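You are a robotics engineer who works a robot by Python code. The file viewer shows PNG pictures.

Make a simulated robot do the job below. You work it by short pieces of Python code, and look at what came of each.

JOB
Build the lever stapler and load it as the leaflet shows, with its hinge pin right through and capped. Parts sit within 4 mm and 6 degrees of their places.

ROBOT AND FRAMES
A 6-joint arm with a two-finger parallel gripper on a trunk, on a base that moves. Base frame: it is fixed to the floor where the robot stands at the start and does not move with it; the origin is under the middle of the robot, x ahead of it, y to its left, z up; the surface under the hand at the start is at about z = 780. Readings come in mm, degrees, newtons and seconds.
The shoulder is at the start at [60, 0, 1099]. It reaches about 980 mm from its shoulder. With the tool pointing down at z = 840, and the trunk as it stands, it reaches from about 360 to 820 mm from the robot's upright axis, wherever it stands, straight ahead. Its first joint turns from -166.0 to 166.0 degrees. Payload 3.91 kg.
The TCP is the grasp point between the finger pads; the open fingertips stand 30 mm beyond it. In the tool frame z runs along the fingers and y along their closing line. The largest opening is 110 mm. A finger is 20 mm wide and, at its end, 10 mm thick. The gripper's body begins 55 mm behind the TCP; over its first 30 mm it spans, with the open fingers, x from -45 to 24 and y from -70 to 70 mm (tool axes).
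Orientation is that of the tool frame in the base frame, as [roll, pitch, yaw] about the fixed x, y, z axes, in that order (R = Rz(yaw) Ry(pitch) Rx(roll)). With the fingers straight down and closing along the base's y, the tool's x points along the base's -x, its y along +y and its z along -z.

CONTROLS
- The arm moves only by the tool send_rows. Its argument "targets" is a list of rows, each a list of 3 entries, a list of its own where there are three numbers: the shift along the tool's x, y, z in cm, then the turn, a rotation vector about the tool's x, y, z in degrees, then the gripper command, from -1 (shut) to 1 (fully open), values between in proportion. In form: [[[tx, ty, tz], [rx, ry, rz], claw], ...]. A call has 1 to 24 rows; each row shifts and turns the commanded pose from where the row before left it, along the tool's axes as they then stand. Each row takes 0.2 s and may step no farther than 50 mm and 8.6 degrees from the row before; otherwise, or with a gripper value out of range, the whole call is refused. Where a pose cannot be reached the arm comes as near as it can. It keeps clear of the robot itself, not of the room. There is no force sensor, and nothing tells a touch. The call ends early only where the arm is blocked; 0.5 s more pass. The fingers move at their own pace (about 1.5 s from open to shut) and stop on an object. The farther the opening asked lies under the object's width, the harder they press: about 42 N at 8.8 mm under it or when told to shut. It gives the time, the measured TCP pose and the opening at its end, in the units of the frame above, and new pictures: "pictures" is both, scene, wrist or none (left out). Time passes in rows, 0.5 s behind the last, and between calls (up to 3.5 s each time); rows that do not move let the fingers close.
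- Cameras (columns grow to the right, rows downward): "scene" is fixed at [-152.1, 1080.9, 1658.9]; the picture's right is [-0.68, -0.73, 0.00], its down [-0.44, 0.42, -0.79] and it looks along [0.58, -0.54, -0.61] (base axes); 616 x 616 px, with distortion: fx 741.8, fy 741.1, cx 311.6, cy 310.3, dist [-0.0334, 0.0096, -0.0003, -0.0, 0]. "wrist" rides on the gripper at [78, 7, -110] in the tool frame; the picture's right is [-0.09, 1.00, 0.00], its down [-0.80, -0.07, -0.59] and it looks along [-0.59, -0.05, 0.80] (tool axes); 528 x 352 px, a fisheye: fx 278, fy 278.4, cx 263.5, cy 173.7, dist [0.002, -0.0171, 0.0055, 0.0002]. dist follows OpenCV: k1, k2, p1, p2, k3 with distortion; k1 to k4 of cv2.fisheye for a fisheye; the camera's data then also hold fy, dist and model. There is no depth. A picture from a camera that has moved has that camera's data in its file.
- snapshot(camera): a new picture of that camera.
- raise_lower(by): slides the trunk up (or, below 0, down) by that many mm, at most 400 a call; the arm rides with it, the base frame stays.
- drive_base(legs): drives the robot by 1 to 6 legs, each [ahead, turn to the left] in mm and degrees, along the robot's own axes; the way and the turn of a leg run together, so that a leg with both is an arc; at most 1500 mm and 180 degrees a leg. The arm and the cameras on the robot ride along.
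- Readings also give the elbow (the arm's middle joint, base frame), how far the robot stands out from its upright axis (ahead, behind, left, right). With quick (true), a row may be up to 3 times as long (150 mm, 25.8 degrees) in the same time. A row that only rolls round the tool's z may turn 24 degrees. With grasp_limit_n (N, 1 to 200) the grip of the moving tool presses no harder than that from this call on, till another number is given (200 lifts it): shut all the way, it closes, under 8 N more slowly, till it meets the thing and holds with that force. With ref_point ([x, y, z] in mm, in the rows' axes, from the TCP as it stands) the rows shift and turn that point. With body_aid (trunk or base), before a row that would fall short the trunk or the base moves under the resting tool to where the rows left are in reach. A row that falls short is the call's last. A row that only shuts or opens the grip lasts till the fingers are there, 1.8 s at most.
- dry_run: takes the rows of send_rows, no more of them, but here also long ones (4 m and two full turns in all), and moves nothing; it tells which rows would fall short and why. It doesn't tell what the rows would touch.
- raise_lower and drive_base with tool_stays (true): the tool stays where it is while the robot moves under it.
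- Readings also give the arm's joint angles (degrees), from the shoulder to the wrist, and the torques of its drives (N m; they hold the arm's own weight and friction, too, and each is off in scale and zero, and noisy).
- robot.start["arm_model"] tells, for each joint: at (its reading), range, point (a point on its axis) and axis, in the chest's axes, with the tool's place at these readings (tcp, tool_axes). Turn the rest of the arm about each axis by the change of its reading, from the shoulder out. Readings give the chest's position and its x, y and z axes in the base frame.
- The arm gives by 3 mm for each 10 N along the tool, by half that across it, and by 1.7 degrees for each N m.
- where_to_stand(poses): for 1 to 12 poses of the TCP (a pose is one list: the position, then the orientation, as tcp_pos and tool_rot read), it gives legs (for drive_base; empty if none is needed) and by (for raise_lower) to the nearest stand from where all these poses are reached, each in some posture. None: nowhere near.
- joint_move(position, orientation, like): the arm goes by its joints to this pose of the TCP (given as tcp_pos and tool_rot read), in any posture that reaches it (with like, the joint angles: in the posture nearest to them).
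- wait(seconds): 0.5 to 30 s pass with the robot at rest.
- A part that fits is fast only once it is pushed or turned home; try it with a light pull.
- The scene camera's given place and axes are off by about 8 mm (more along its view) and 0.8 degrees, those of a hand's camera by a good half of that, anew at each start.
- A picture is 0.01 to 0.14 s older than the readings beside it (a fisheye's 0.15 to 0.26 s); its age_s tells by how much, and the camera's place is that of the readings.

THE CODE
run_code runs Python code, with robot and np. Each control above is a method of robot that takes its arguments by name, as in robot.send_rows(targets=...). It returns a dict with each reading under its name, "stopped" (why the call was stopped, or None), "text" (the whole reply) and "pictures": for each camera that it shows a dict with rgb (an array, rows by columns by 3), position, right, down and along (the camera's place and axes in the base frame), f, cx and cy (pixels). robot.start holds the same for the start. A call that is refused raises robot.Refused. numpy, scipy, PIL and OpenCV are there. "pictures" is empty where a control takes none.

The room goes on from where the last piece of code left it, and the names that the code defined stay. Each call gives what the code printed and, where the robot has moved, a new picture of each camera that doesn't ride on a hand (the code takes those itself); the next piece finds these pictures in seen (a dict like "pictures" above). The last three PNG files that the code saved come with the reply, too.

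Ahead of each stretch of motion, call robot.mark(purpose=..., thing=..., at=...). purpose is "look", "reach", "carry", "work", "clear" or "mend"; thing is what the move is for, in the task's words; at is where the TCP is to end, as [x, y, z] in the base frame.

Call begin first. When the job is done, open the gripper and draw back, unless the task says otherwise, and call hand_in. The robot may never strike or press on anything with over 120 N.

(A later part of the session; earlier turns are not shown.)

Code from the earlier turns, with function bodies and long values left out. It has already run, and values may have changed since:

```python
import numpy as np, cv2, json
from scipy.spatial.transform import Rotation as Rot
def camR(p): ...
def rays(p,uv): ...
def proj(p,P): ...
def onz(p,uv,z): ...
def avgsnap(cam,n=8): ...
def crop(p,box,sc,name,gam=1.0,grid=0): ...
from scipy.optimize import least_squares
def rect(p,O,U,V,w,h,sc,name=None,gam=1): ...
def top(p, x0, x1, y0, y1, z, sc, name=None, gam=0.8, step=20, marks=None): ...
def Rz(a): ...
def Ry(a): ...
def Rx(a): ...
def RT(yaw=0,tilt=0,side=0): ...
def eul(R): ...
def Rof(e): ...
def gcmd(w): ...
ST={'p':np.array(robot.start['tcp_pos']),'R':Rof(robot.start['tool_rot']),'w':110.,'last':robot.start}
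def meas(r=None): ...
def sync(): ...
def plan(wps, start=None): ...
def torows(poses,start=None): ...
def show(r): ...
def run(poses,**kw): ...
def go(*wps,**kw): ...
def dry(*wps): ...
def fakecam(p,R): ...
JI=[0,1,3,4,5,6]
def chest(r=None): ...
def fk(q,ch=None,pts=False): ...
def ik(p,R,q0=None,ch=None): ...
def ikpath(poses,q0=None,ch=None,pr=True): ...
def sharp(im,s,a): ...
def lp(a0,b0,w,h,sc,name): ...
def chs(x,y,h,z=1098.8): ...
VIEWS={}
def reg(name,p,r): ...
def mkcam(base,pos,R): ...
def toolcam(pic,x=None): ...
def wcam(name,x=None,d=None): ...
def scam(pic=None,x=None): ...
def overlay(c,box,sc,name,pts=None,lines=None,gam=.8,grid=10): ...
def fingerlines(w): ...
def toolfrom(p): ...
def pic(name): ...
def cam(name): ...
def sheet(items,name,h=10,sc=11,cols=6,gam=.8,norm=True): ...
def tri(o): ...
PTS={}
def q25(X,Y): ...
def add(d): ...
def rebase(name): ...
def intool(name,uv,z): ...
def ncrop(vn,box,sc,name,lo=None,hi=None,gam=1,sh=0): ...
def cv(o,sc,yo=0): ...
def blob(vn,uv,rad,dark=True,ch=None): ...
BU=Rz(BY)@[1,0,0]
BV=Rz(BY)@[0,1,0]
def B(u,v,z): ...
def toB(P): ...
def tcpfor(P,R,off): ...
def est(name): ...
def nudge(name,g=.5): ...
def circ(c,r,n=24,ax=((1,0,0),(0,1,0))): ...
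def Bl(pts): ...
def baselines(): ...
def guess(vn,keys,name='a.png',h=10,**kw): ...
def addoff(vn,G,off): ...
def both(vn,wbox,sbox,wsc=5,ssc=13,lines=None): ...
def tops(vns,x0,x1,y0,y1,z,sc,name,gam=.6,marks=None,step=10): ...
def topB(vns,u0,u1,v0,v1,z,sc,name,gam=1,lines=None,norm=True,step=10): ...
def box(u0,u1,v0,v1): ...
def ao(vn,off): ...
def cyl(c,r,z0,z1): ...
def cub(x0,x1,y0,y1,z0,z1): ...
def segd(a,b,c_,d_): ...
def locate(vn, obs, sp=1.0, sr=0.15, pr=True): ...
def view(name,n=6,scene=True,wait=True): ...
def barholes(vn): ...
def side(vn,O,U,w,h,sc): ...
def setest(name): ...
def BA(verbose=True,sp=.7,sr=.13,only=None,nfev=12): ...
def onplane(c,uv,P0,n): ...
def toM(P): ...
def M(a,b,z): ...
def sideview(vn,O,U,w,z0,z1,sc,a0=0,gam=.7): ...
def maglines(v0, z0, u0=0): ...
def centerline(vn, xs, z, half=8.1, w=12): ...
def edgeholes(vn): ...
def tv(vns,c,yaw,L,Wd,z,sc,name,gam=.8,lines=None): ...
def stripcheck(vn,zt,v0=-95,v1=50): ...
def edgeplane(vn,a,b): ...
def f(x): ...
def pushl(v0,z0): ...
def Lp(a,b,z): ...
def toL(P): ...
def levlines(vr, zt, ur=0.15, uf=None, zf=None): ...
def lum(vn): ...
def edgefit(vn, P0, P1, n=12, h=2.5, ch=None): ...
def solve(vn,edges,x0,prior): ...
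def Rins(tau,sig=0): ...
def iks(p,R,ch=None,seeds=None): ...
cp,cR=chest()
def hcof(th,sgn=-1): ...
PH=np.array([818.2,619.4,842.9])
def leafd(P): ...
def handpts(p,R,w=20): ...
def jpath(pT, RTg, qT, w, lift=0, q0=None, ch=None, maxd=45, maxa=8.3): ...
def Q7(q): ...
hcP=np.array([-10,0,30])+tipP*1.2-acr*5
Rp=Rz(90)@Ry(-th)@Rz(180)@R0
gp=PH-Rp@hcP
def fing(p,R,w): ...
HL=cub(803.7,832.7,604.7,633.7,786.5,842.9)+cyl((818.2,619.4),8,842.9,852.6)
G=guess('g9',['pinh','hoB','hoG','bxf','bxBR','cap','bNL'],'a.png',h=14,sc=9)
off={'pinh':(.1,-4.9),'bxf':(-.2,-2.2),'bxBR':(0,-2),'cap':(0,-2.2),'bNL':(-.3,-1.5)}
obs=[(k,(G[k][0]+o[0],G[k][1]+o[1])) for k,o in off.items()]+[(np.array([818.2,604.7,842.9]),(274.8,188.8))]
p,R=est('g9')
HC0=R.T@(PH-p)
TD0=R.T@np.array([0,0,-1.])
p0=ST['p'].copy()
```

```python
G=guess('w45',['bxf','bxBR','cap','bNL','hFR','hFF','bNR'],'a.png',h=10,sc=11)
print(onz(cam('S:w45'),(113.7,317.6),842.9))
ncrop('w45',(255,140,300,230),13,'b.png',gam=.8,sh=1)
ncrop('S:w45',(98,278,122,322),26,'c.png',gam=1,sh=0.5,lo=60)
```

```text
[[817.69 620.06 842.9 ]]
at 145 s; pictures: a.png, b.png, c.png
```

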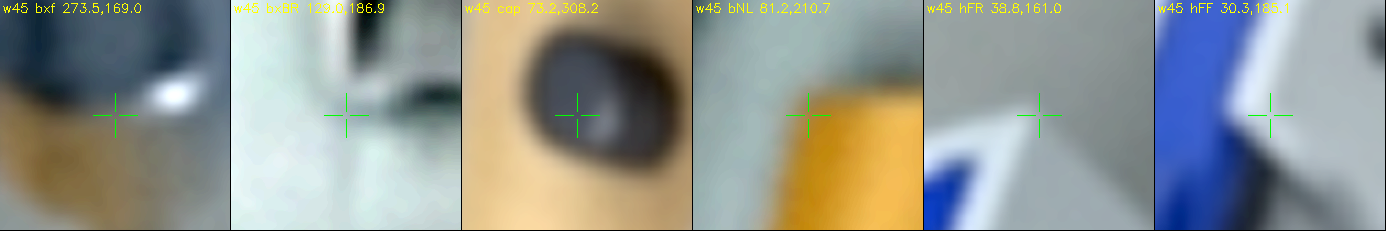

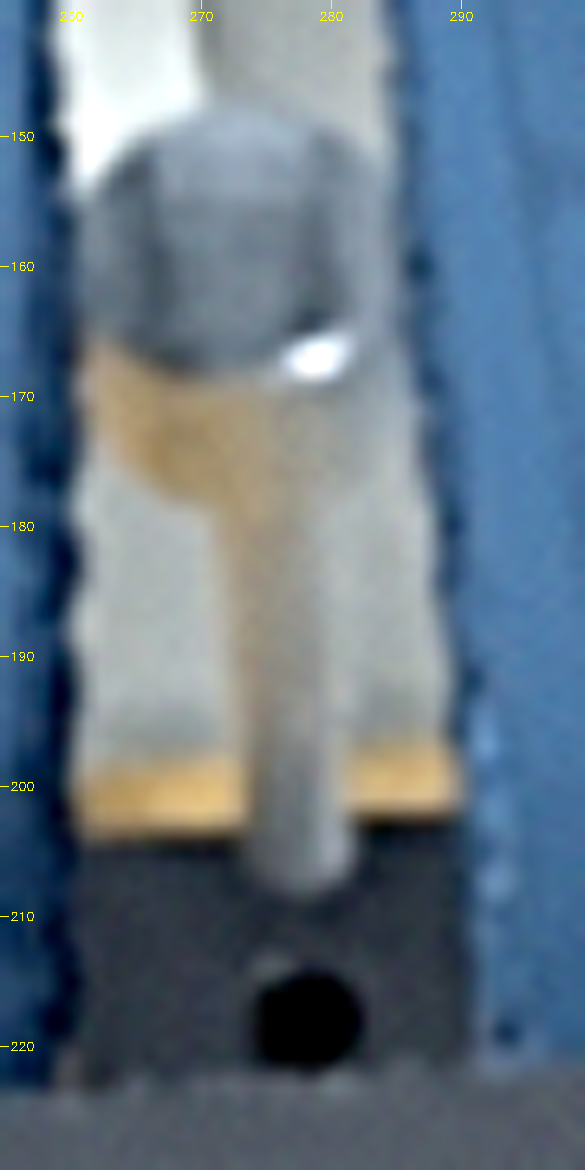

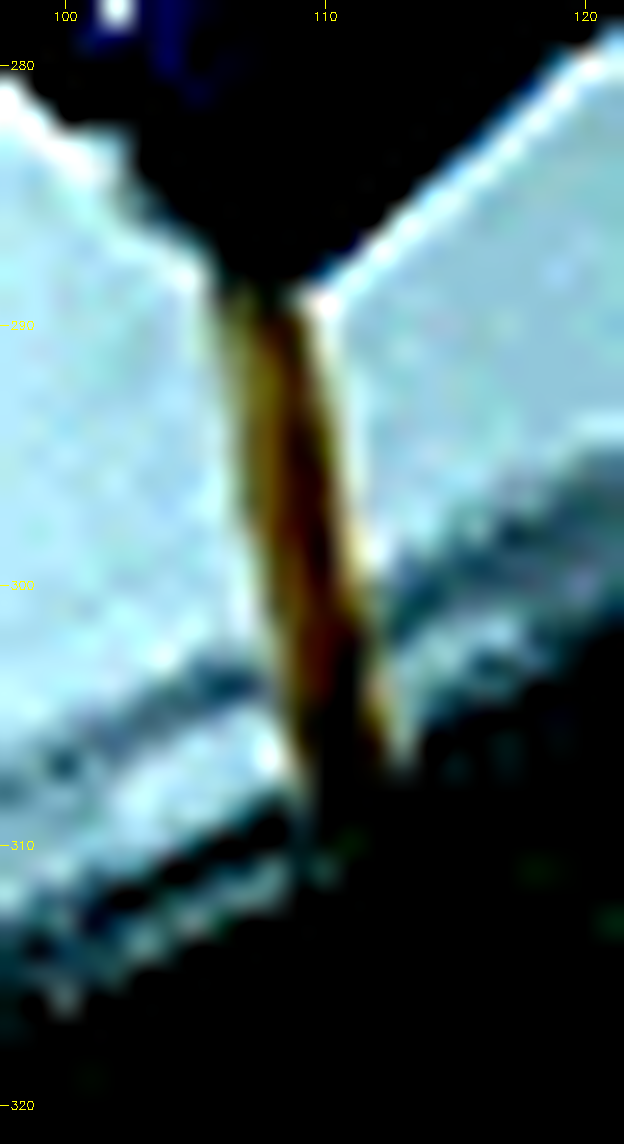

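```python
off={'bxBR':(0,-1.8),'cap':(0,-2.2),'bNL':(-.6,-1.7),'hFR':(-.3,-.8)}
obs=[(k,(G[k][0]+o[0],G[k][1]+o[1])) for k,o in off.items()]+[(np.array([818.2,619.3,842.9]),(278.3,218.2))]
locate('w45',obs,sp=1.5,sr=.25)
p,R=est('w45'); print(p,p-ST['p'],np.degrees(Rot.from_matrix(R@ST['R'].T).as_rotvec()))
tc=toolcam(pic('w45'))
for L in(50,52,54,56):
    T=HC0+TD0*L; print(L,T,proj(tc,T),proj(cam('S:w45'),p+R@T))
print('head top',proj(tc,HC0-TD0*9.7))
def pinlines(p,R,HC,TD,L=54,r=3):
    a=np.cross(TD,[0,1,0]); a/=np.linalg.norm(a); b=np.cross(TD,a); out=[]
    for s,rr in((-9.7,8),(0,8),(0,r),(L,r)): out.append(p+circ(HC+TD*s,rr,ax=(a,b))@R.T)
    out.append(p+np.array([HC,HC+TD*L])@R.T); return out
overlay(cam('w45'),(255,140,300,230),13,'b.png',lines=pinlines(p,R,HC0,TD0),gam=.55)
overlay(cam('S:w45'),(95,270,125,325),22,'c.png',lines=pinlines(p,R,HC0,TD0)+fing(p,R,15.5)+[circ((818.2,619.3,842.9),3.5)],gam=1)
```

```text
w45 d [-0.12 -2.1  -0.65 -0.16 -0.04 -0.13] res [-0.2  0.  -0.1  0.5  0.5  0.1  0.1 -0.6 -0.2  0.1] tcp B [337.76  19.93 937.05] ST B [336.93  17.75 935.46]
[818.86 601.57 937.05] [0.66 2.24 1.59] [-0.48  0.12 -0.22]
50 [-60.69  -0.14  43.3 ] [[277.29 204.75]] [[111.13 307.5 ]]
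52 [-62.57  -0.14  44.  ] [[277.41 205.91]] [[111.31 308.42]]
54 [-64.44  -0.13  44.69] [[277.53 207.05]] [[111.48 309.33]]
56 [-66.32  -0.13  45.38] [[277.64 208.16]] [[111.65 310.24]]
head top [[272.5  158.91]]
at 145 s; pictures: b.png, c.png
```

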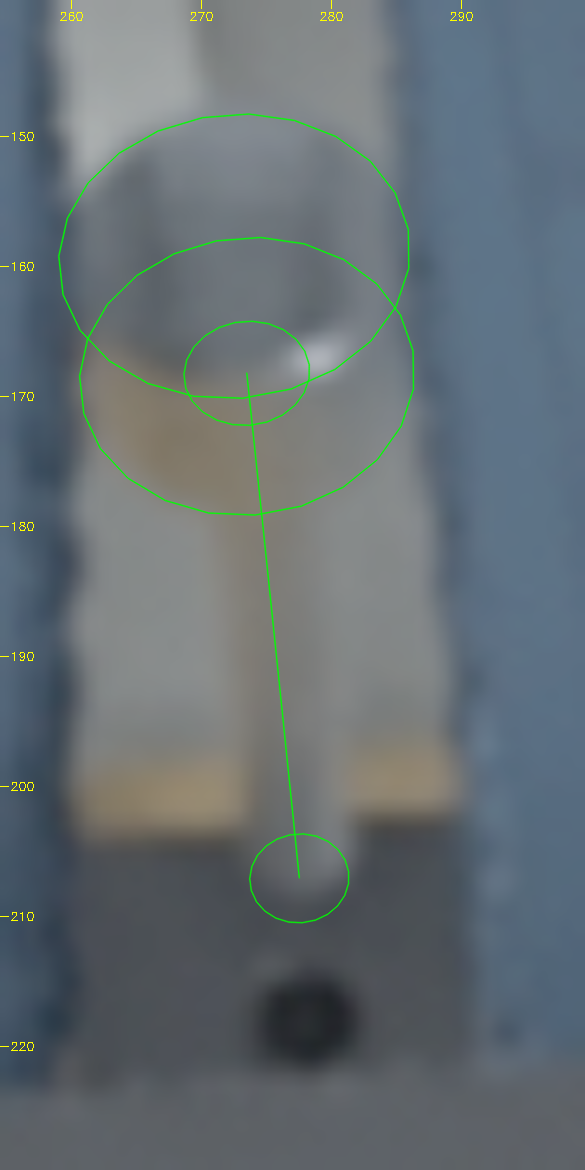

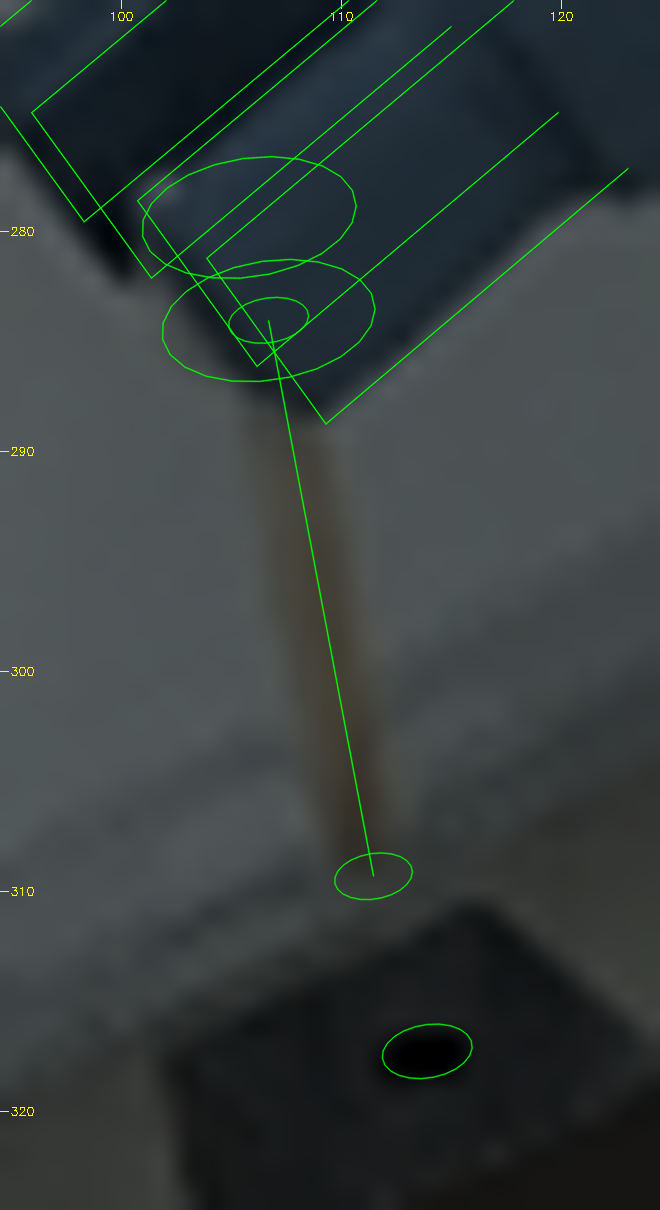

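```python
LP=52.
HC=HC0+np.array([.3,0.1,.2]); TD=TD0.copy()
def Rpin(sig=0):
    R=Rins(20,sig); d=R@TD; ax=np.cross(d,BU); return Rot.from_rotvec(ax/np.linalg.norm(ax)*np.arcsin(np.linalg.norm(ax))).as_matrix()@R
HV,HZ=138.4,832.2
def pinpose(utip,R,v=None,z=None): return B(utip,HV if v is None else v,HZ if z is None else z)-R@(HC+TD*LP)
DZ=150; ch=(cp+[0,0,-DZ],cR)
for sig in(0,5,10):
    R=Rpin(sig); print(sig,[iks(pinpose(u,R),R,ch)[:1] for u in(-36,30)])
Ri=Rpin(5); pI=pinpose(-36,Ri)
qT=iks(pI+[0,0,DZ],Ri); print(qT)
nudge('w45',.7)
ps=jpath(pI+[0,0,DZ],Ri,Q7(qT[0]),0,lift=10)
for p,R,w in ps:
    H=handpts(p,R); print(p.round(0),R[:,2].round(2),'minz',H[:,2].min().round(0),'leaf',leafd(np.vstack([H,p+R@(HC+TD*LP),p+R@[10,0,30]])).min().round(0),'tip',(p+R@(HC+TD*LP)).round(0))
print(len(ps)); print(robot.dry_run(targets=torows(ps[:24]))['text'])
PS=ps
```

```text
0 [[[-54, -12, 142, -26, 43, 77]], [[-43, -6, 136, -24, 39, 65]]]
5 [[[-52, -15, 144, -23, 38, 74]], [[-41, -8, 138, -20, 34, 61]]]
10 [[[-49, -17, 146, -20, 33, 71]], [[-38, -10, 140, -14, 29, 55]]]
[[-52, -15, 144, -23, 38, 74], [-52, -15, 144, 157, -38, -106]]
[790. 631. 942.] [-0.07  0.9  -0.43] minz 924.0 leaf 82.0 tip [788. 644. 866.]
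[758. 659. 947.] [-0.15  0.84 -0.52] minz 936.0 leaf 40.0 tip [755. 664. 871.]
[723. 682. 952.] [-0.21  0.77 -0.6 ] minz 948.0 leaf 1.0 tip [722. 679. 876.]
[687. 700. 958.] [-0.26  0.69 -0.68] minz 960.0 leaf 17.0 tip [688. 690. 882.]
[652. 713. 963.] [-0.29  0.6  -0.75] minz 972.0 leaf 26.0 tip [656. 696. 889.]
[617. 722. 968.] [-0.3   0.5  -0.81] minz 985.0 leaf 41.0 tip [627. 699. 896.]
[582. 727. 973.] [-0.3   0.4  -0.87] minz 997.0 leaf 70.0 tip [599. 699. 904.]
[551. 728. 978.] [-0.27  0.31 -0.91] minz 1009.0 leaf 103.0 tip [575. 697. 912.]
[522. 727. 982.] [-0.23  0.22 -0.95] minz 1020.0 leaf 130.0 tip [554. 694. 921.]
[496. 723. 987.] [-0.17  0.15 -0.97] minz 1030.0 leaf 151.0 tip [535. 691. 929.]
[472. 718. 991.] [-0.1   0.09 -0.99] minz 1038.0 leaf 170.0 tip [518. 688. 938.]
[449. 712. 994.] [-0.03  0.05 -1.  ] minz 1045.0 leaf 187.0 tip [503. 685. 947.]
[430. 706. 997.] [ 0.05  0.03 -1.  ] minz 1049.0 leaf 203.0 tip [490. 684. 955.]
[ 411.  700. 1000.] [ 0.13  0.03 -0.99] minz 1048.0 leaf 218.0 tip [477. 684. 963.]
[ 395.  694. 1001.] [ 0.21  0.04 -0.98] minz 1046.0 leaf 233.0 tip [464. 685. 970.]
[ 379.  688. 1002.] [ 0.28  0.07 -0.96] minz 1044.0 leaf 247.0 tip [451. 687. 977.]
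[ 364.  683. 1002.] [ 0.34  0.11 -0.93] minz 1040.0 leaf 262.0 tip [437. 690. 982.]
17
every row is in reach
at 145 s; pictures: scene
```

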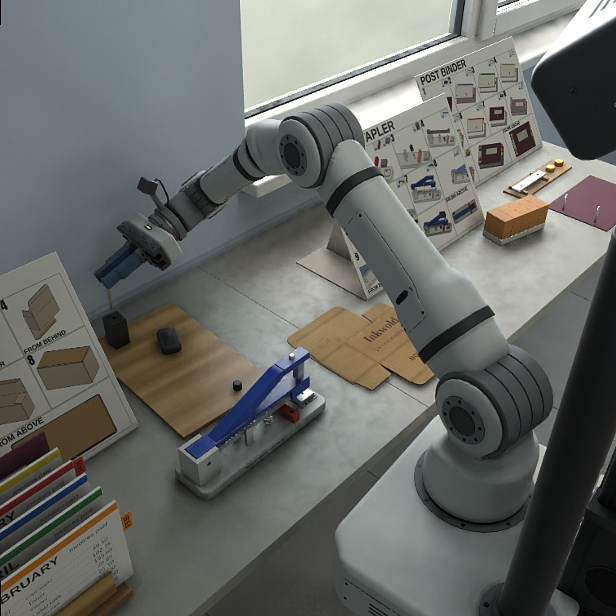

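```python
from scipy.spatial.transform import Slerp
def bez(ctrl,R1,w,R0_=None,Rmid=None,maxd=45,maxa=8.3,ease=None):
    C=np.array([ST['p']]+list(ctrl),float); Ra=ST['R'] if R0_ is None else R0_
    S=np.linspace(0,1,401); n=len(C)-1
    from math import comb
    P=sum(comb(n,k)*np.outer(S**k*(1-S)**(n-k),C[k]) for k in range(n+1))
    keys=[Ra]+(Rmid or [])+[R1]; sl=Slerp(np.linspace(0,1,len(keys)),Rot.from_matrix(keys)); Rr=sl(S if ease is None else ease(S)).as_matrix()
    c=np.r_[0,np.cumsum([max(np.linalg.norm(P[i+1]-P[i])/maxd,np.degrees(np.linalg.norm(Rot.from_matrix(Rr[i].T@Rr[i+1]).as_rotvec()))/maxa) for i in range(400)])]
    m=int(np.ceil(c[-1]*1.02)); idx=[int(np.abs(c-c[-1]*k/m).argmin()) for k in range(1,m+1)]
    return [(P[i],Rr[i],w) for i in idx]
ps=bez([(680,590,975),(480,610,1005),pI+[0,0,DZ]],Ri,0,maxd=38)
q=None
for p,R,w in ps:
    q,e=ik(p,R,q)
    H=handpts(p,R); print(p.round(0),q[JI].round(0),round(e,1),'minz',H[:,2].min().round(0),'leaf',leafd(np.vstack([H,p+R@(HC+TD*LP),p+R@[10,0,30]])).min().round(0),'tip',(p+R@(HC+TD*LP)).round(0))
print(len(ps)); print(robot.dry_run(targets=torows(ps[:24]))['text'])
PS=ps
```

```text
[790. 599. 944.] [12. 47. 83. 68. 78. 45.] 0.0 minz 922.0 leaf 102.0 tip [795. 614. 869.]
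[761. 598. 951.] [12. 43. 89. 63. 76. 40.] 0.0 minz 931.0 leaf 88.0 tip [771. 608. 876.]
[729. 598. 958.] [11. 38. 94. 59. 73. 34.] 0.0 minz 941.0 leaf 81.0 tip [746. 603. 884.]
[697. 599. 965.] [ 10.  33. 100.  55.  70.  29.] 0.0 minz 952.0 leaf 86.0 tip [720. 600. 892.]
[665. 601. 971.] [  8.  27. 106.  52.  66.  25.] 0.0 minz 962.0 leaf 99.0 tip [694. 599. 900.]
[632. 604. 977.] [  6.  22. 111.  48.  62.  22.] 0.0 minz 974.0 leaf 110.0 tip [667. 600. 909.]
[599. 608. 982.] [  4.  16. 117.  44.  58.  19.] 0.0 minz 986.0 leaf 118.0 tip [640. 602. 919.]
[567. 613. 987.] [  1.  11. 122.  41.  54.  18.] 0.0 minz 997.0 leaf 129.0 tip [614. 606. 927.]
[534. 619. 991.] [ -3.   5. 127.  37.  49.  18.] 0.0 minz 1008.0 leaf 144.0 tip [587. 612. 937.]
[502. 627. 995.] [ -8.  -0. 132.  31.  44.  20.] 0.0 minz 1020.0 leaf 161.0 tip [560. 620. 946.]
[472. 635. 998.] [-14.  -5. 135.  24.  40.  25.] 0.0 minz 1030.0 leaf 180.0 tip [534. 630. 954.]
[ 442.  645. 1000.] [-22. -10. 139.  15.  37.  34.] 0.0 minz 1035.0 leaf 200.0 tip [509. 642. 962.]
[ 414.  657. 1002.] [-31. -13. 141.   3.  35.  46.] 0.0 minz 1038.0 leaf 220.0 tip [483. 656. 970.]
[ 388.  669. 1002.] [-41. -15. 143. -11.  35.  60.] 0.0 minz 1039.0 leaf 241.0 tip [460. 672. 976.]
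[ 364.  683. 1002.] [-52. -15. 144. -23.  38.  74.] 0.0 minz 1040.0 leaf 262.0 tip [437. 690. 982.]
15
every row is in reach
at 145 s; pictures: scene
```

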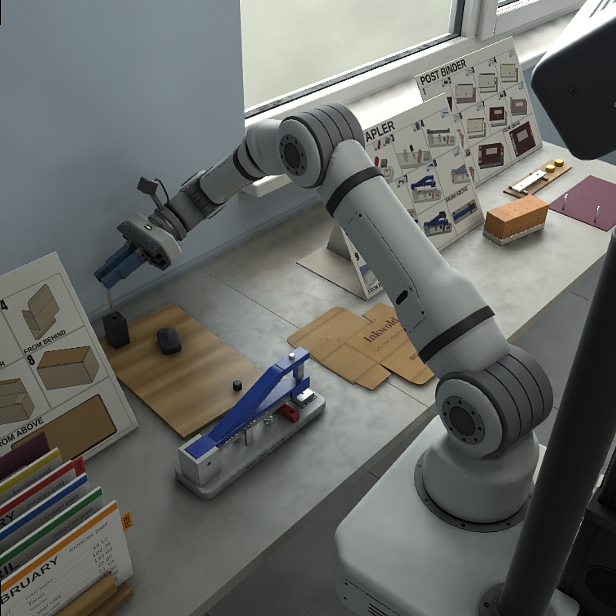

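```python
r=run(PS)
p,R=meas(); print('tip',toB(p+R@(HC+TD*LP)),r['chest position'])
assert r['stopped'] is None and toB(p+R@(HC+TD*LP))[0]<-31
z0=r['chest position'][2]
r=robot.raise_lower(by=-DZ); ST['last']=r; ST['p']=ST['p']+[0,0,-DZ]; show(r); print(r['chest position'])
view('w46')
crop(pic('w46'),(0,0,528,352),2.5,'a.png',.8,20)
p,R=est('w46'); print('tip',toB(p+R@(HC+TD*LP)))
ncrop('w46',(215,130,345,235),10,'b.png',gam=.8,sh=.6)
ncrop('S:w46',(172,420,272,510),12,'c.png',gam=.7,sh=.3)
```

```text
t 148.8 tcp [365.9, 685.0, 1003.2] rot [174.5, 20.4, -177.3] w 14.4 stop None | err [2.33 1.97 1.19] [ 0.17 -0.2   0.22]
  q [-51.6, -14.5, 0.0, 143.3, -23.6, 37.8, 74.4] tq [0.75, -3.26, -2.39, -8.59, -0.37, -0.05, 0.15]
tip [-33.46 140.52 983.67] [115.0, 436.2, 999.8]
t 151.2 tcp [363.1, 684.5, 852.3] rot [174.4, 20.3, -177.6] w 14.4 stop None | err [-0.47  1.47  0.29] [ 0.26 -0.1  -0.04]
  q [-51.5, -14.5, 0.0, 143.3, -23.4, 37.7, 74.3] tq [0.84, -3.09, -2.45, -7.94, -0.42, -0.07, 0.16]
[113.7, 435.1, 850.5]
w46 tcp [364.13 683.43 852.21] rot [ 174.35   20.25 -177.65] err [0.56 0.41 0.2 ] [ 0.3  -0.05 -0.07]
tip [-35.85 139.3  832.47]
at 152 s; pictures: scene, a.png, b.png, c.png
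```

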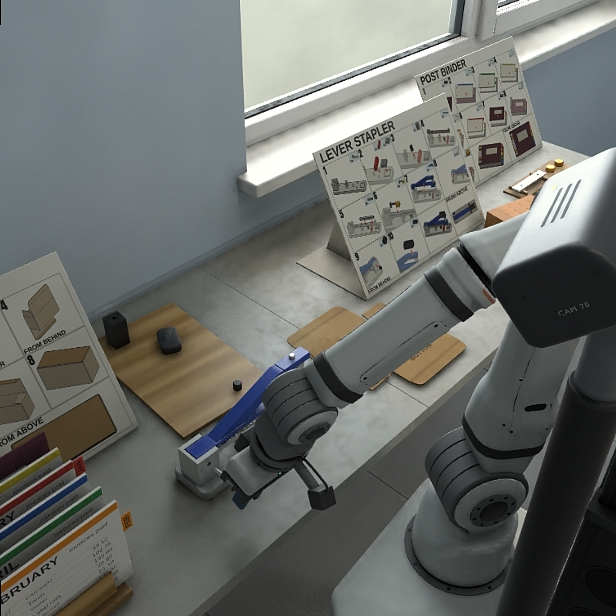

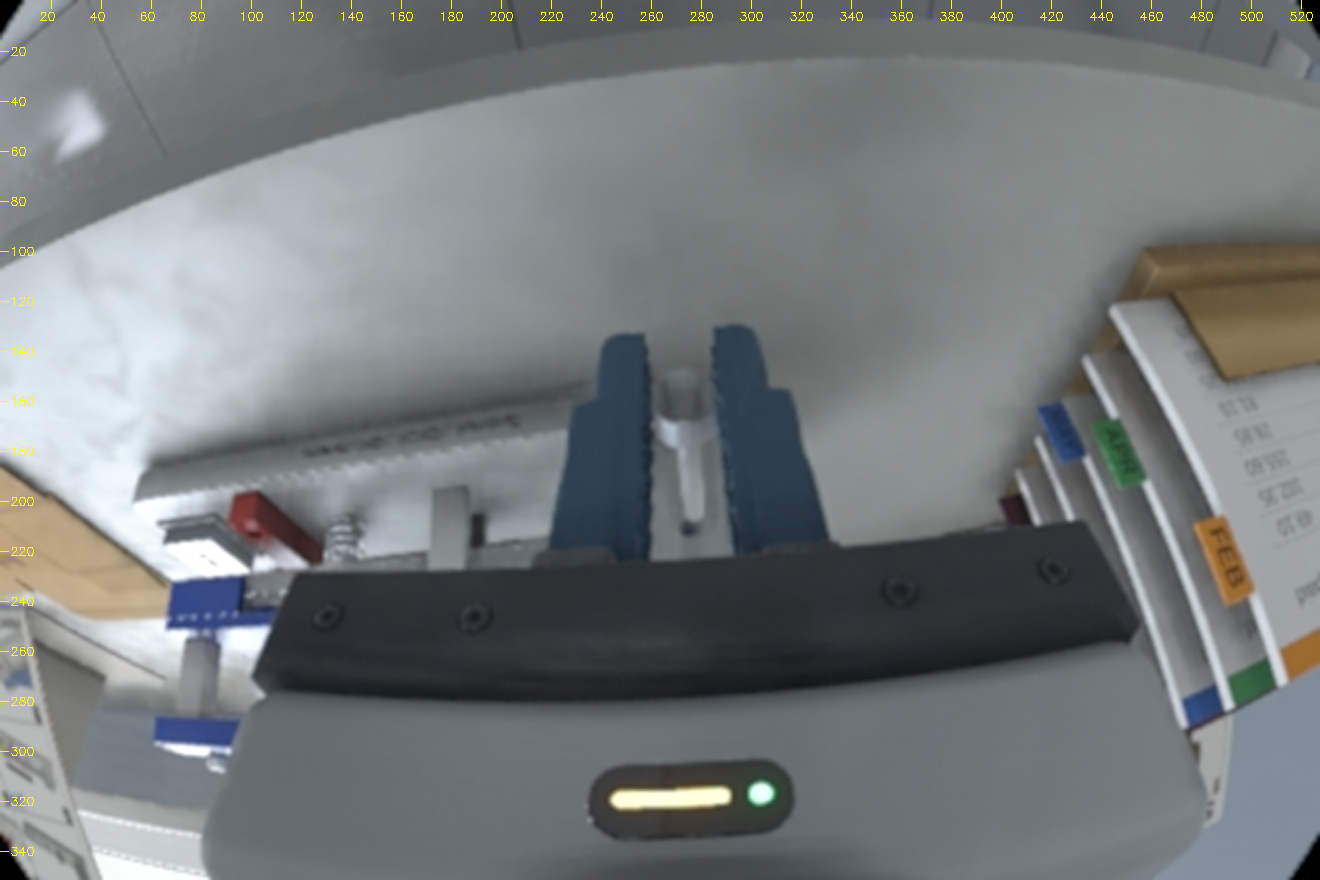

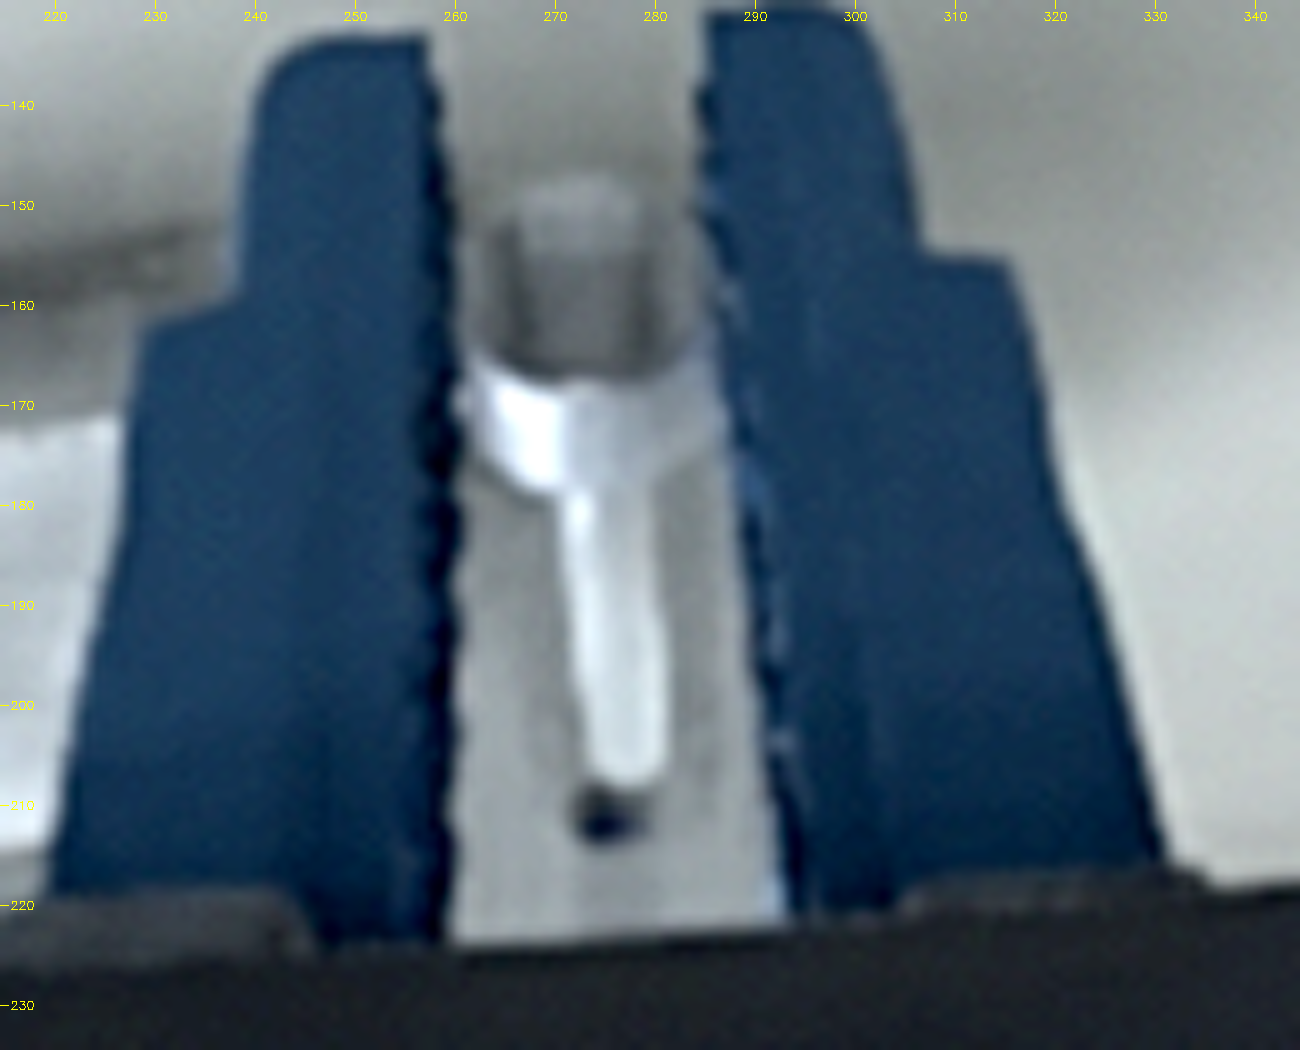

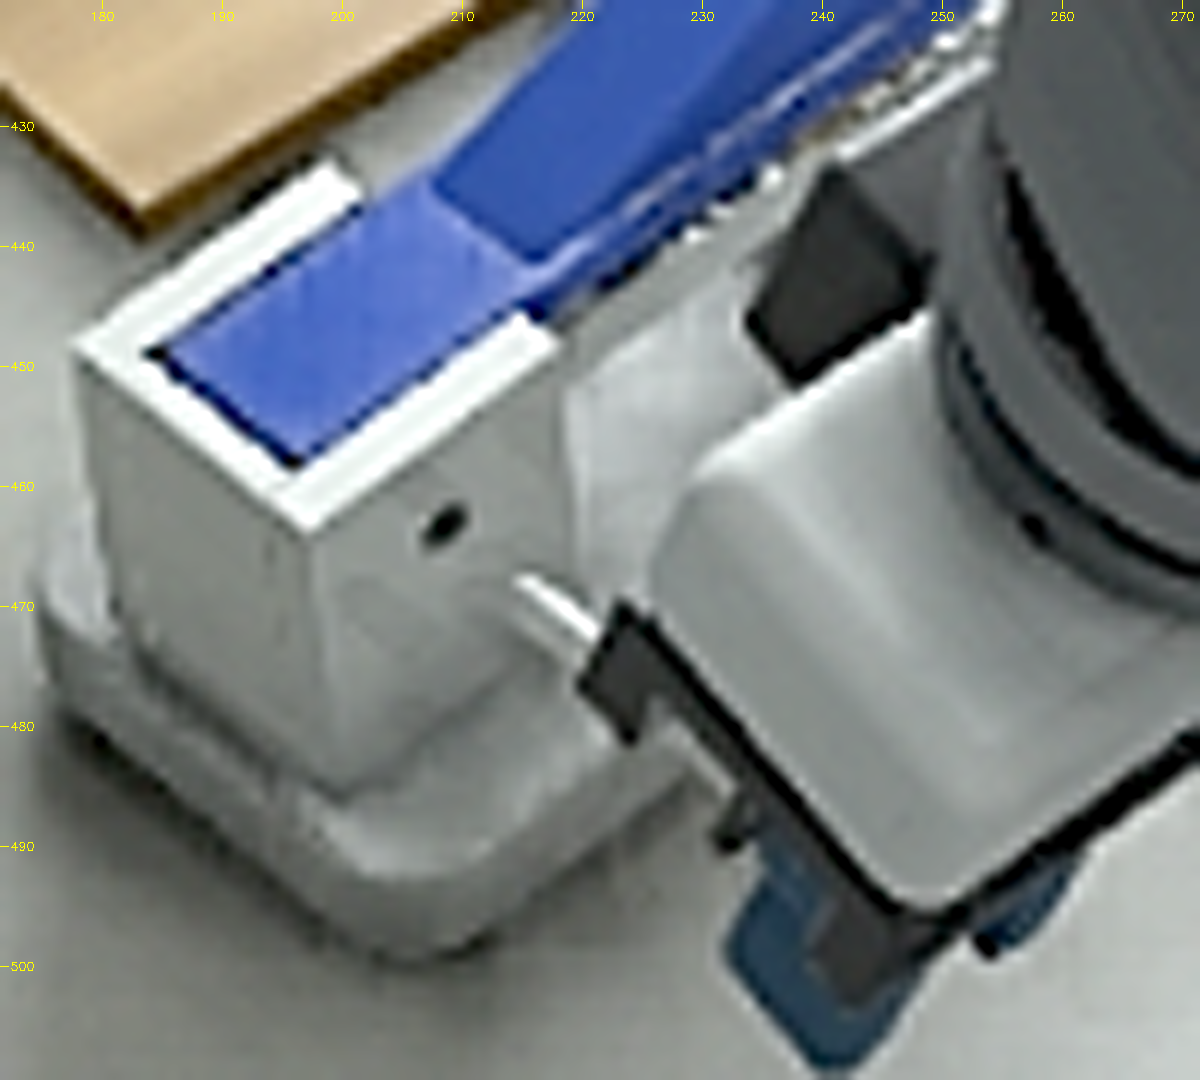

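```python
print({k:toB(PTS[k]).round(1) for k in['poN','poF','st1','hoN','hNF','hNR']})
G=guess('w46',['st1','poN','hoN'],'a.png',h=12,sc=12)
p,R=est('w46')
hole=circ(B(-21.45,HV,HZ),3.4,ax=(BV,(0,0,1)))
overlay(cam('w46'),(255,170,300,225),18,'b.png',lines=pinlines(p,R,HC,TD,LP)+[hole],gam=.9)
overlay(cam('S:w46'),(198,452,232,486),28,'c.png',lines=pinlines(p,R,HC,TD,LP)+[hole],gam=.9)
```

```text
{'poN': array([-12.1,  50.5, 831.2]), 'poF': array([ 12.6,  50.8, 831.3]), 'st1': array([-21.7, -31.5, 811.6]), 'hoN': array([-21.6, 137.8, 832.1]), 'hNF': array([-21.3, 118.7, 847.2]), 'hNR': array([-21.3, 157.7, 847.3])}
at 152 s; pictures: a.png, b.png, c.png
```

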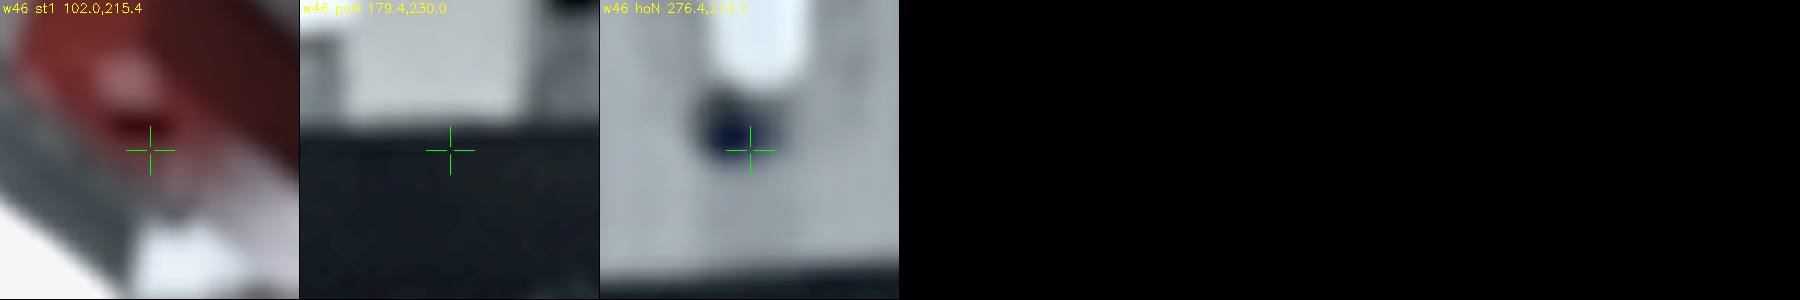

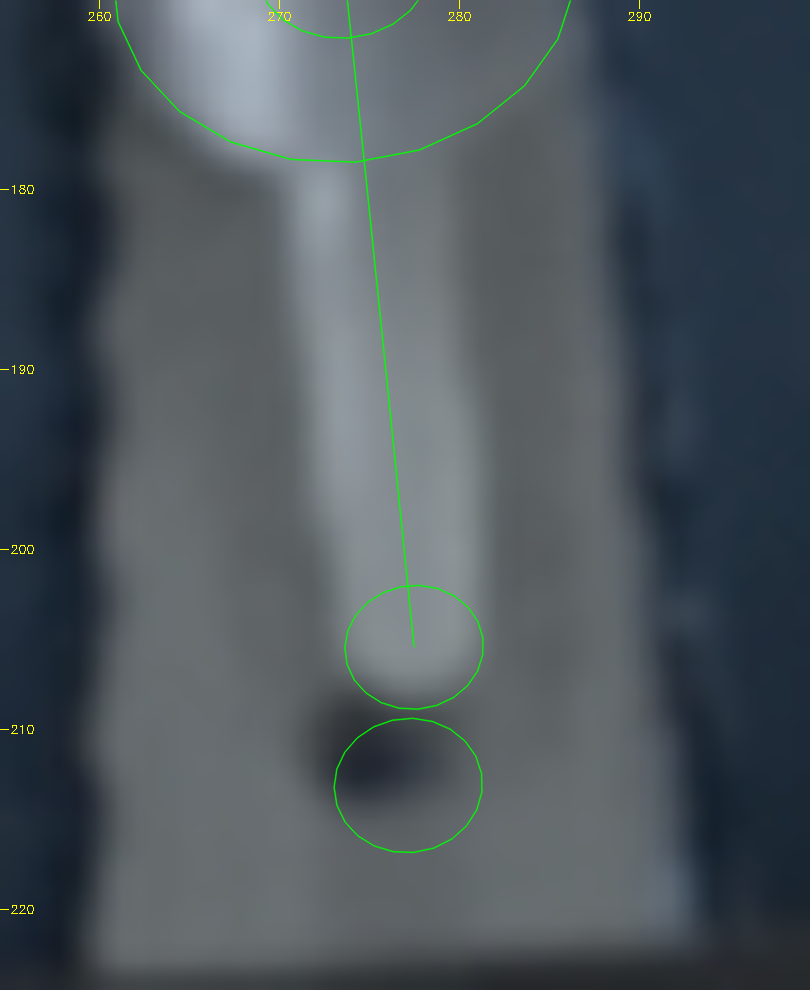

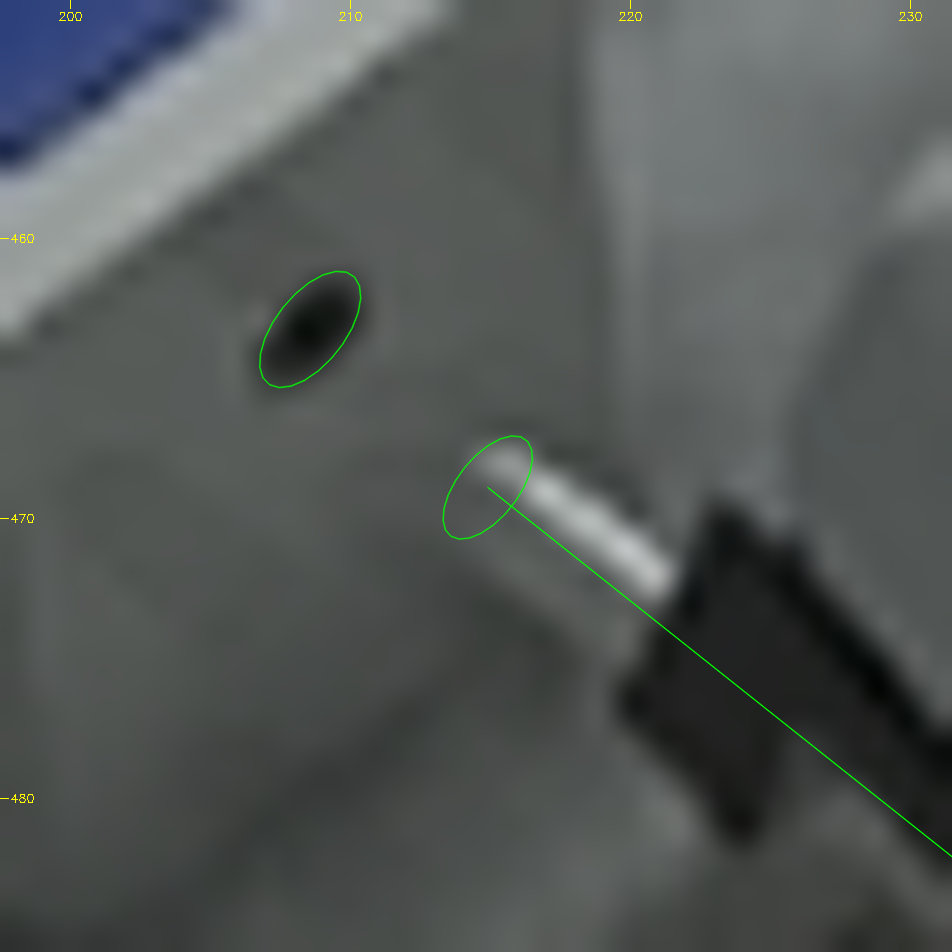

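```python
def pinprof(vn,p,R,s0,s1):
    c=cam(vn); a,b=proj(c,p+np.array([HC+TD*s0,HC+TD*s1])@R.T); t=(b-a)/np.linalg.norm(b-a); n=np.array([t[1],-t[0]])
    s=np.arange(-6,6.01,.25); q=np.linspace(a,b,20); M=q[:,None,:]+s[None,:,None]*n
    g=lum(vn).mean(2); pr=cv2.remap(g,M[...,0].astype(np.float32),M[...,1].astype(np.float32),cv2.INTER_CUBIC).mean(0)
    print(vn,'n',n); print(' '.join(f'{x:.2f}:{y:.0f}' for x,y in zip(s,pr)))
pinprof('S:w46',p,R,41,50)
pinprof('w46',p,R,38,47)
pinprof('w46',p,R,18,27)
d=lum('S:w46')-lum('S:w42')*lum('S:w46')[455:460,205:215].mean()/lum('S:w42')[455:460,205:215].mean()
crop(np.clip(128+d*4,0,255).astype(np.uint8),(198,452,232,486),28,'a.png',1,5)
ncrop('w46',(262,195,292,222),30,'b.png',gam=1,sh=.5)
print(np.linalg.norm(np.diff(proj(cam('S:w46'),[B(-38,139,832),B(-38,139,832)+6*np.cross(BU,cam('S:w46')['position']-B(-38,139,832))/np.linalg.norm(np.cross(BU,cam('S:w46')['position']-B(-38,139,832)))]),axis=0)))
```

```text
S:w46 n [-0.62  0.78]
-6.00:84 -5.75:83 -5.50:82 -5.25:80 -5.00:78 -4.75:77 -4.50:76 -4.25:75 -4.00:75 -3.75:74 -3.50:71 -3.25:68 -3.00:65 -2.75:65 -2.50:71 -2.25:88 -2.00:114 -1.75:144 -1.50:166 -1.25:173 -1.00:163 -0.75:142 -0.50:117 -0.25:96 0.00:83 0.25:77 0.50:76 0.75:78 1.00:81 1.25:82 1.50:82 1.75:80 2.00:76 2.25:69 2.50:63 2.75:57 3.00:54 3.25:52 3.50:52 3.75:53 4.00:54 4.25:54 4.50:55 4.75:55 5.00:56 5.25:57 5.50:57 5.75:58 6.00:59
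w46 n [ 0.99 -0.1 ]
-6.00:86 -5.75:87 -5.50:88 -5.25:90 -5.00:93 -4.75:97 -4.50:102 -4.25:107 -4.00:112 -3.75:117 -3.50:122 -3.25:126 -3.00:129 -2.75:131 -2.50:133 -2.25:133 -2.00:133 -1.75:133 -1.50:133 -1.25:132 -1.00:132 -0.75:132 -0.50:131 -0.25:131 0.00:131 0.25:131 0.50:130 0.75:131 1.00:131 1.25:132 1.50:133 1.75:134 2.00:135 2.25:136 2.50:136 2.75:136 3.00:134 3.25:131 3.50:128 3.75:124 4.00:118 4.25:111 4.50:105 4.75:100 5.00:94 5.25:90 5.50:87 5.75:85 6.00:84
w46 n [ 0.99 -0.1 ]
-6.00:87 -5.75:89 -5.50:92 -5.25:96 -5.00:101 -4.75:106 -4.50:112 -4.25:118 -4.00:123 -3.75:127 -3.50:131 -3.25:135 -3.00:137 -2.75:138 -2.50:138 -2.25:138 -2.00:136 -1.75:135 -1.50:132 -1.25:130 -1.00:128 -0.75:126 -0.50:124 -0.25:123 0.00:121 0.25:120 0.50:119 0.75:118 1.00:117 1.25:117 1.50:117 1.75:116 2.00:116 2.25:116 2.50:116 2.75:116 3.00:115 3.25:114 3.50:112 3.75:109 4.00:106 4.25:103 4.50:99 4.75:95 5.00:92 5.25:89 5.50:87 5.75:85 6.00:84
4.364767546431794
at 152 s; pictures: a.png, b.png
```

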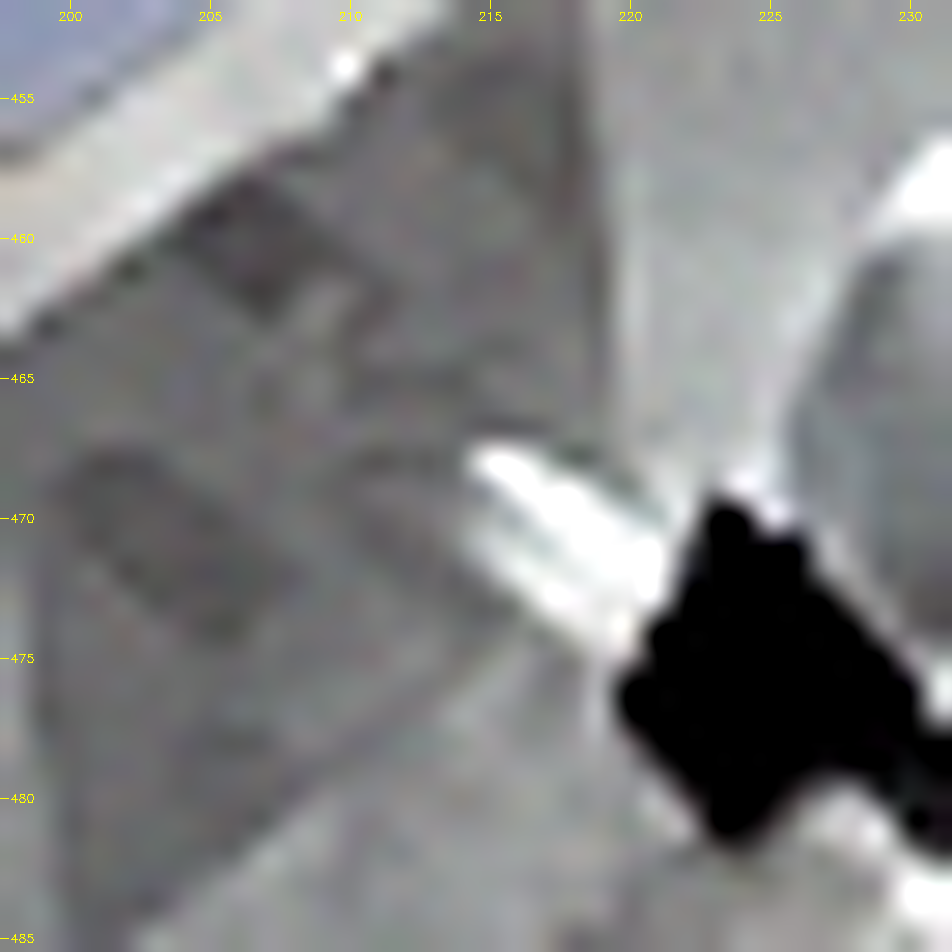

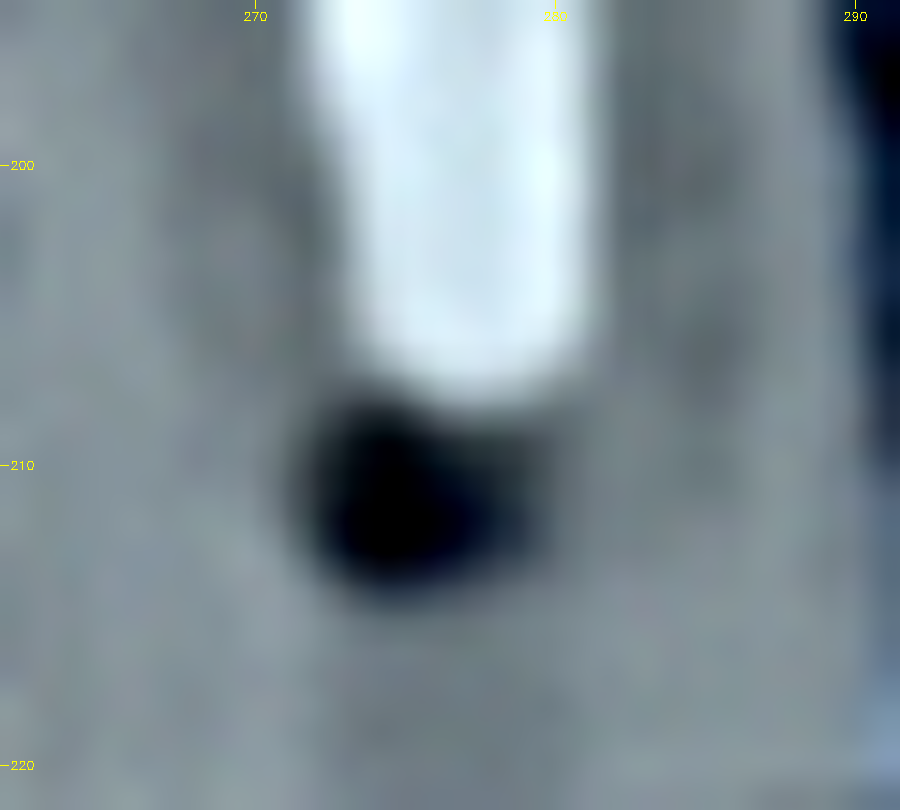

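```python
HOLE=B(-21.45,HV,HZ)
def pinfit(vn,holepx,soff,tipoff=None,extra=[],su=1.5):
    v=VIEWS[vn]; v['d']=np.zeros(6); p0,R0_=est(vn); c=cam('S:'+vn)
    a,b=proj(c,p0+np.array([HC+TD*41,HC+TD*50])@R0_.T); t=(b-a)/np.linalg.norm(b-a); n=np.array([t[1],-t[0]]); m=(a+b)/2+n*soff
    def f(d):
        p=p0+d[:3]; R=Rot.from_rotvec(np.radians(d[3:])).as_matrix()@R0_; w=wcam(vn,None,d)
        r=[(proj(w,HOLE)[0]-holepx)/.25]
        q=proj(c,p+R@(HC+TD*45.5))[0]
        if soff is not None: r.append([(q-m)@n/.15])
        if tipoff is not None: r.append([((q-m)@t-tipoff)/.5])
        for P,uv in extra: r.append((proj(w,P)[0]-uv)/.7)
        r+= [d[:3]/su,d[3:]/.2]
        return np.concatenate(r)
    s=least_squares(f,np.zeros(6)); v['d']=s.x; p,R=est(vn); J=s.jac; C=np.linalg.inv(J.T@J)
    print(vn,'d',s.x,'res',s.fun[:-6].round(1)); print(' tip',toB(p+R@(HC+TD*LP)),'head',toB(p+R@HC),'chain tip',toB(ST['p']+ST['R']@(HC+TD*LP)))
pinfit('w46',np.array([275.6,210.5]),0.,0.)
pinfit('w46',np.array([275.6,210.5]),0.,0.,extra=[(PTS['st1'],(100.6,211.8))])
```

```text
w46 d [-0.3   1.06  2.29  0.01 -0.11 -0.01] res [-0.4  1.  -0.9  1.7]
 tip [-36.04 140.36 834.9 ] head [-88.04 140.43 834.72] chain tip [-36.  138.4 832.2]
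w46 d [ 0.13  0.9   2.13 -0.14 -0.14  0.16] res [-0.5  0.7 -0.7  2.1  0.8  1.2]
 tip [-35.61 140.34 834.77] head [-87.61 140.25 834.57] chain tip [-36.  138.4 832.2]
at 152 s; pictures: none, as the robot has not moved
```

```python
nudge('w46',1)
robot.mark(purpose='work',thing='hinge pin',at=[float(x) for x in pinpose(30.5,Ri)])
go((pinpose(-30,Ri),Ri,None,4),(pinpose(-24.8,Ri),Ri,None,3))
def pinlook(vn):
    view(vn); p,R=est(vn); print('tip by readings',toB(p+R@(HC+TD*LP)))
    ncrop(vn,(262,190,292,220),28,'b.png',gam=1,sh=.5)
    overlay(cam('S:'+vn),(198,452,228,482),28,'c.png',lines=pinlines(p,R,HC,TD,LP)+[hole],gam=.9)
    d=lum('S:'+vn)-lum('S:w42')*lum('S:'+vn)[470:476,199:203].mean()/lum('S:w42')[470:476,199:203].mean()
    crop(np.clip(128+d*3,0,255).astype(np.uint8),(198,452,228,482),28,'a.png',1,5)
    return p,R
p,R=pinlook('w47')
pinprof('S:w47',p,R,41,50); print(proj(cam('w47'),HOLE))
```

```text
t 152.8 tcp [373.8, 683.1, 849.8] rot [174.4, 20.3, -177.6] w 14.4 stop None | err [-0.94 -0.81 -2.21] [ 0.26 -0.1  -0.04]
  q [-49.5, -13.5, 0.0, 143.1, -23.2, 36.4, 72.3] tq [1.24, -3.29, -2.36, -8.54, -0.28, -0.09, 0.09]
w47 tcp [374.88 682.88 849.31] rot [ 174.72   19.9  -177.51] err [ 0.14 -1.02 -2.7 ] [-0.05  0.29 -0.06]
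tip by readings [-25.19 137.72 829.42]
S:w47 n [-0.62  0.79]
-6.00:73 -5.75:74 -5.50:74 -5.25:74 -5.00:73 -4.75:70 -4.50:68 -4.25:65 -4.00:63 -3.75:62 -3.50:61 -3.25:61 -3.00:61 -2.75:60 -2.50:60 -2.25:61 -2.00:64 -1.75:73 -1.50:86 -1.25:102 -1.00:115 -0.75:119 -0.50:112 -0.25:97 0.00:81 0.25:69 0.50:63 0.75:62 1.00:64 1.25:66 1.50:68 1.75:69 2.00:68 2.25:66 2.50:64 2.75:63 3.00:62 3.25:61 3.50:60 3.75:59 4.00:58 4.25:58 4.50:58 4.75:59 5.00:59 5.25:60 5.50:60 5.75:61 6.00:61
[[279.07 210.57]]
at 153 s; pictures: scene, b.png, c.png, a.png
```

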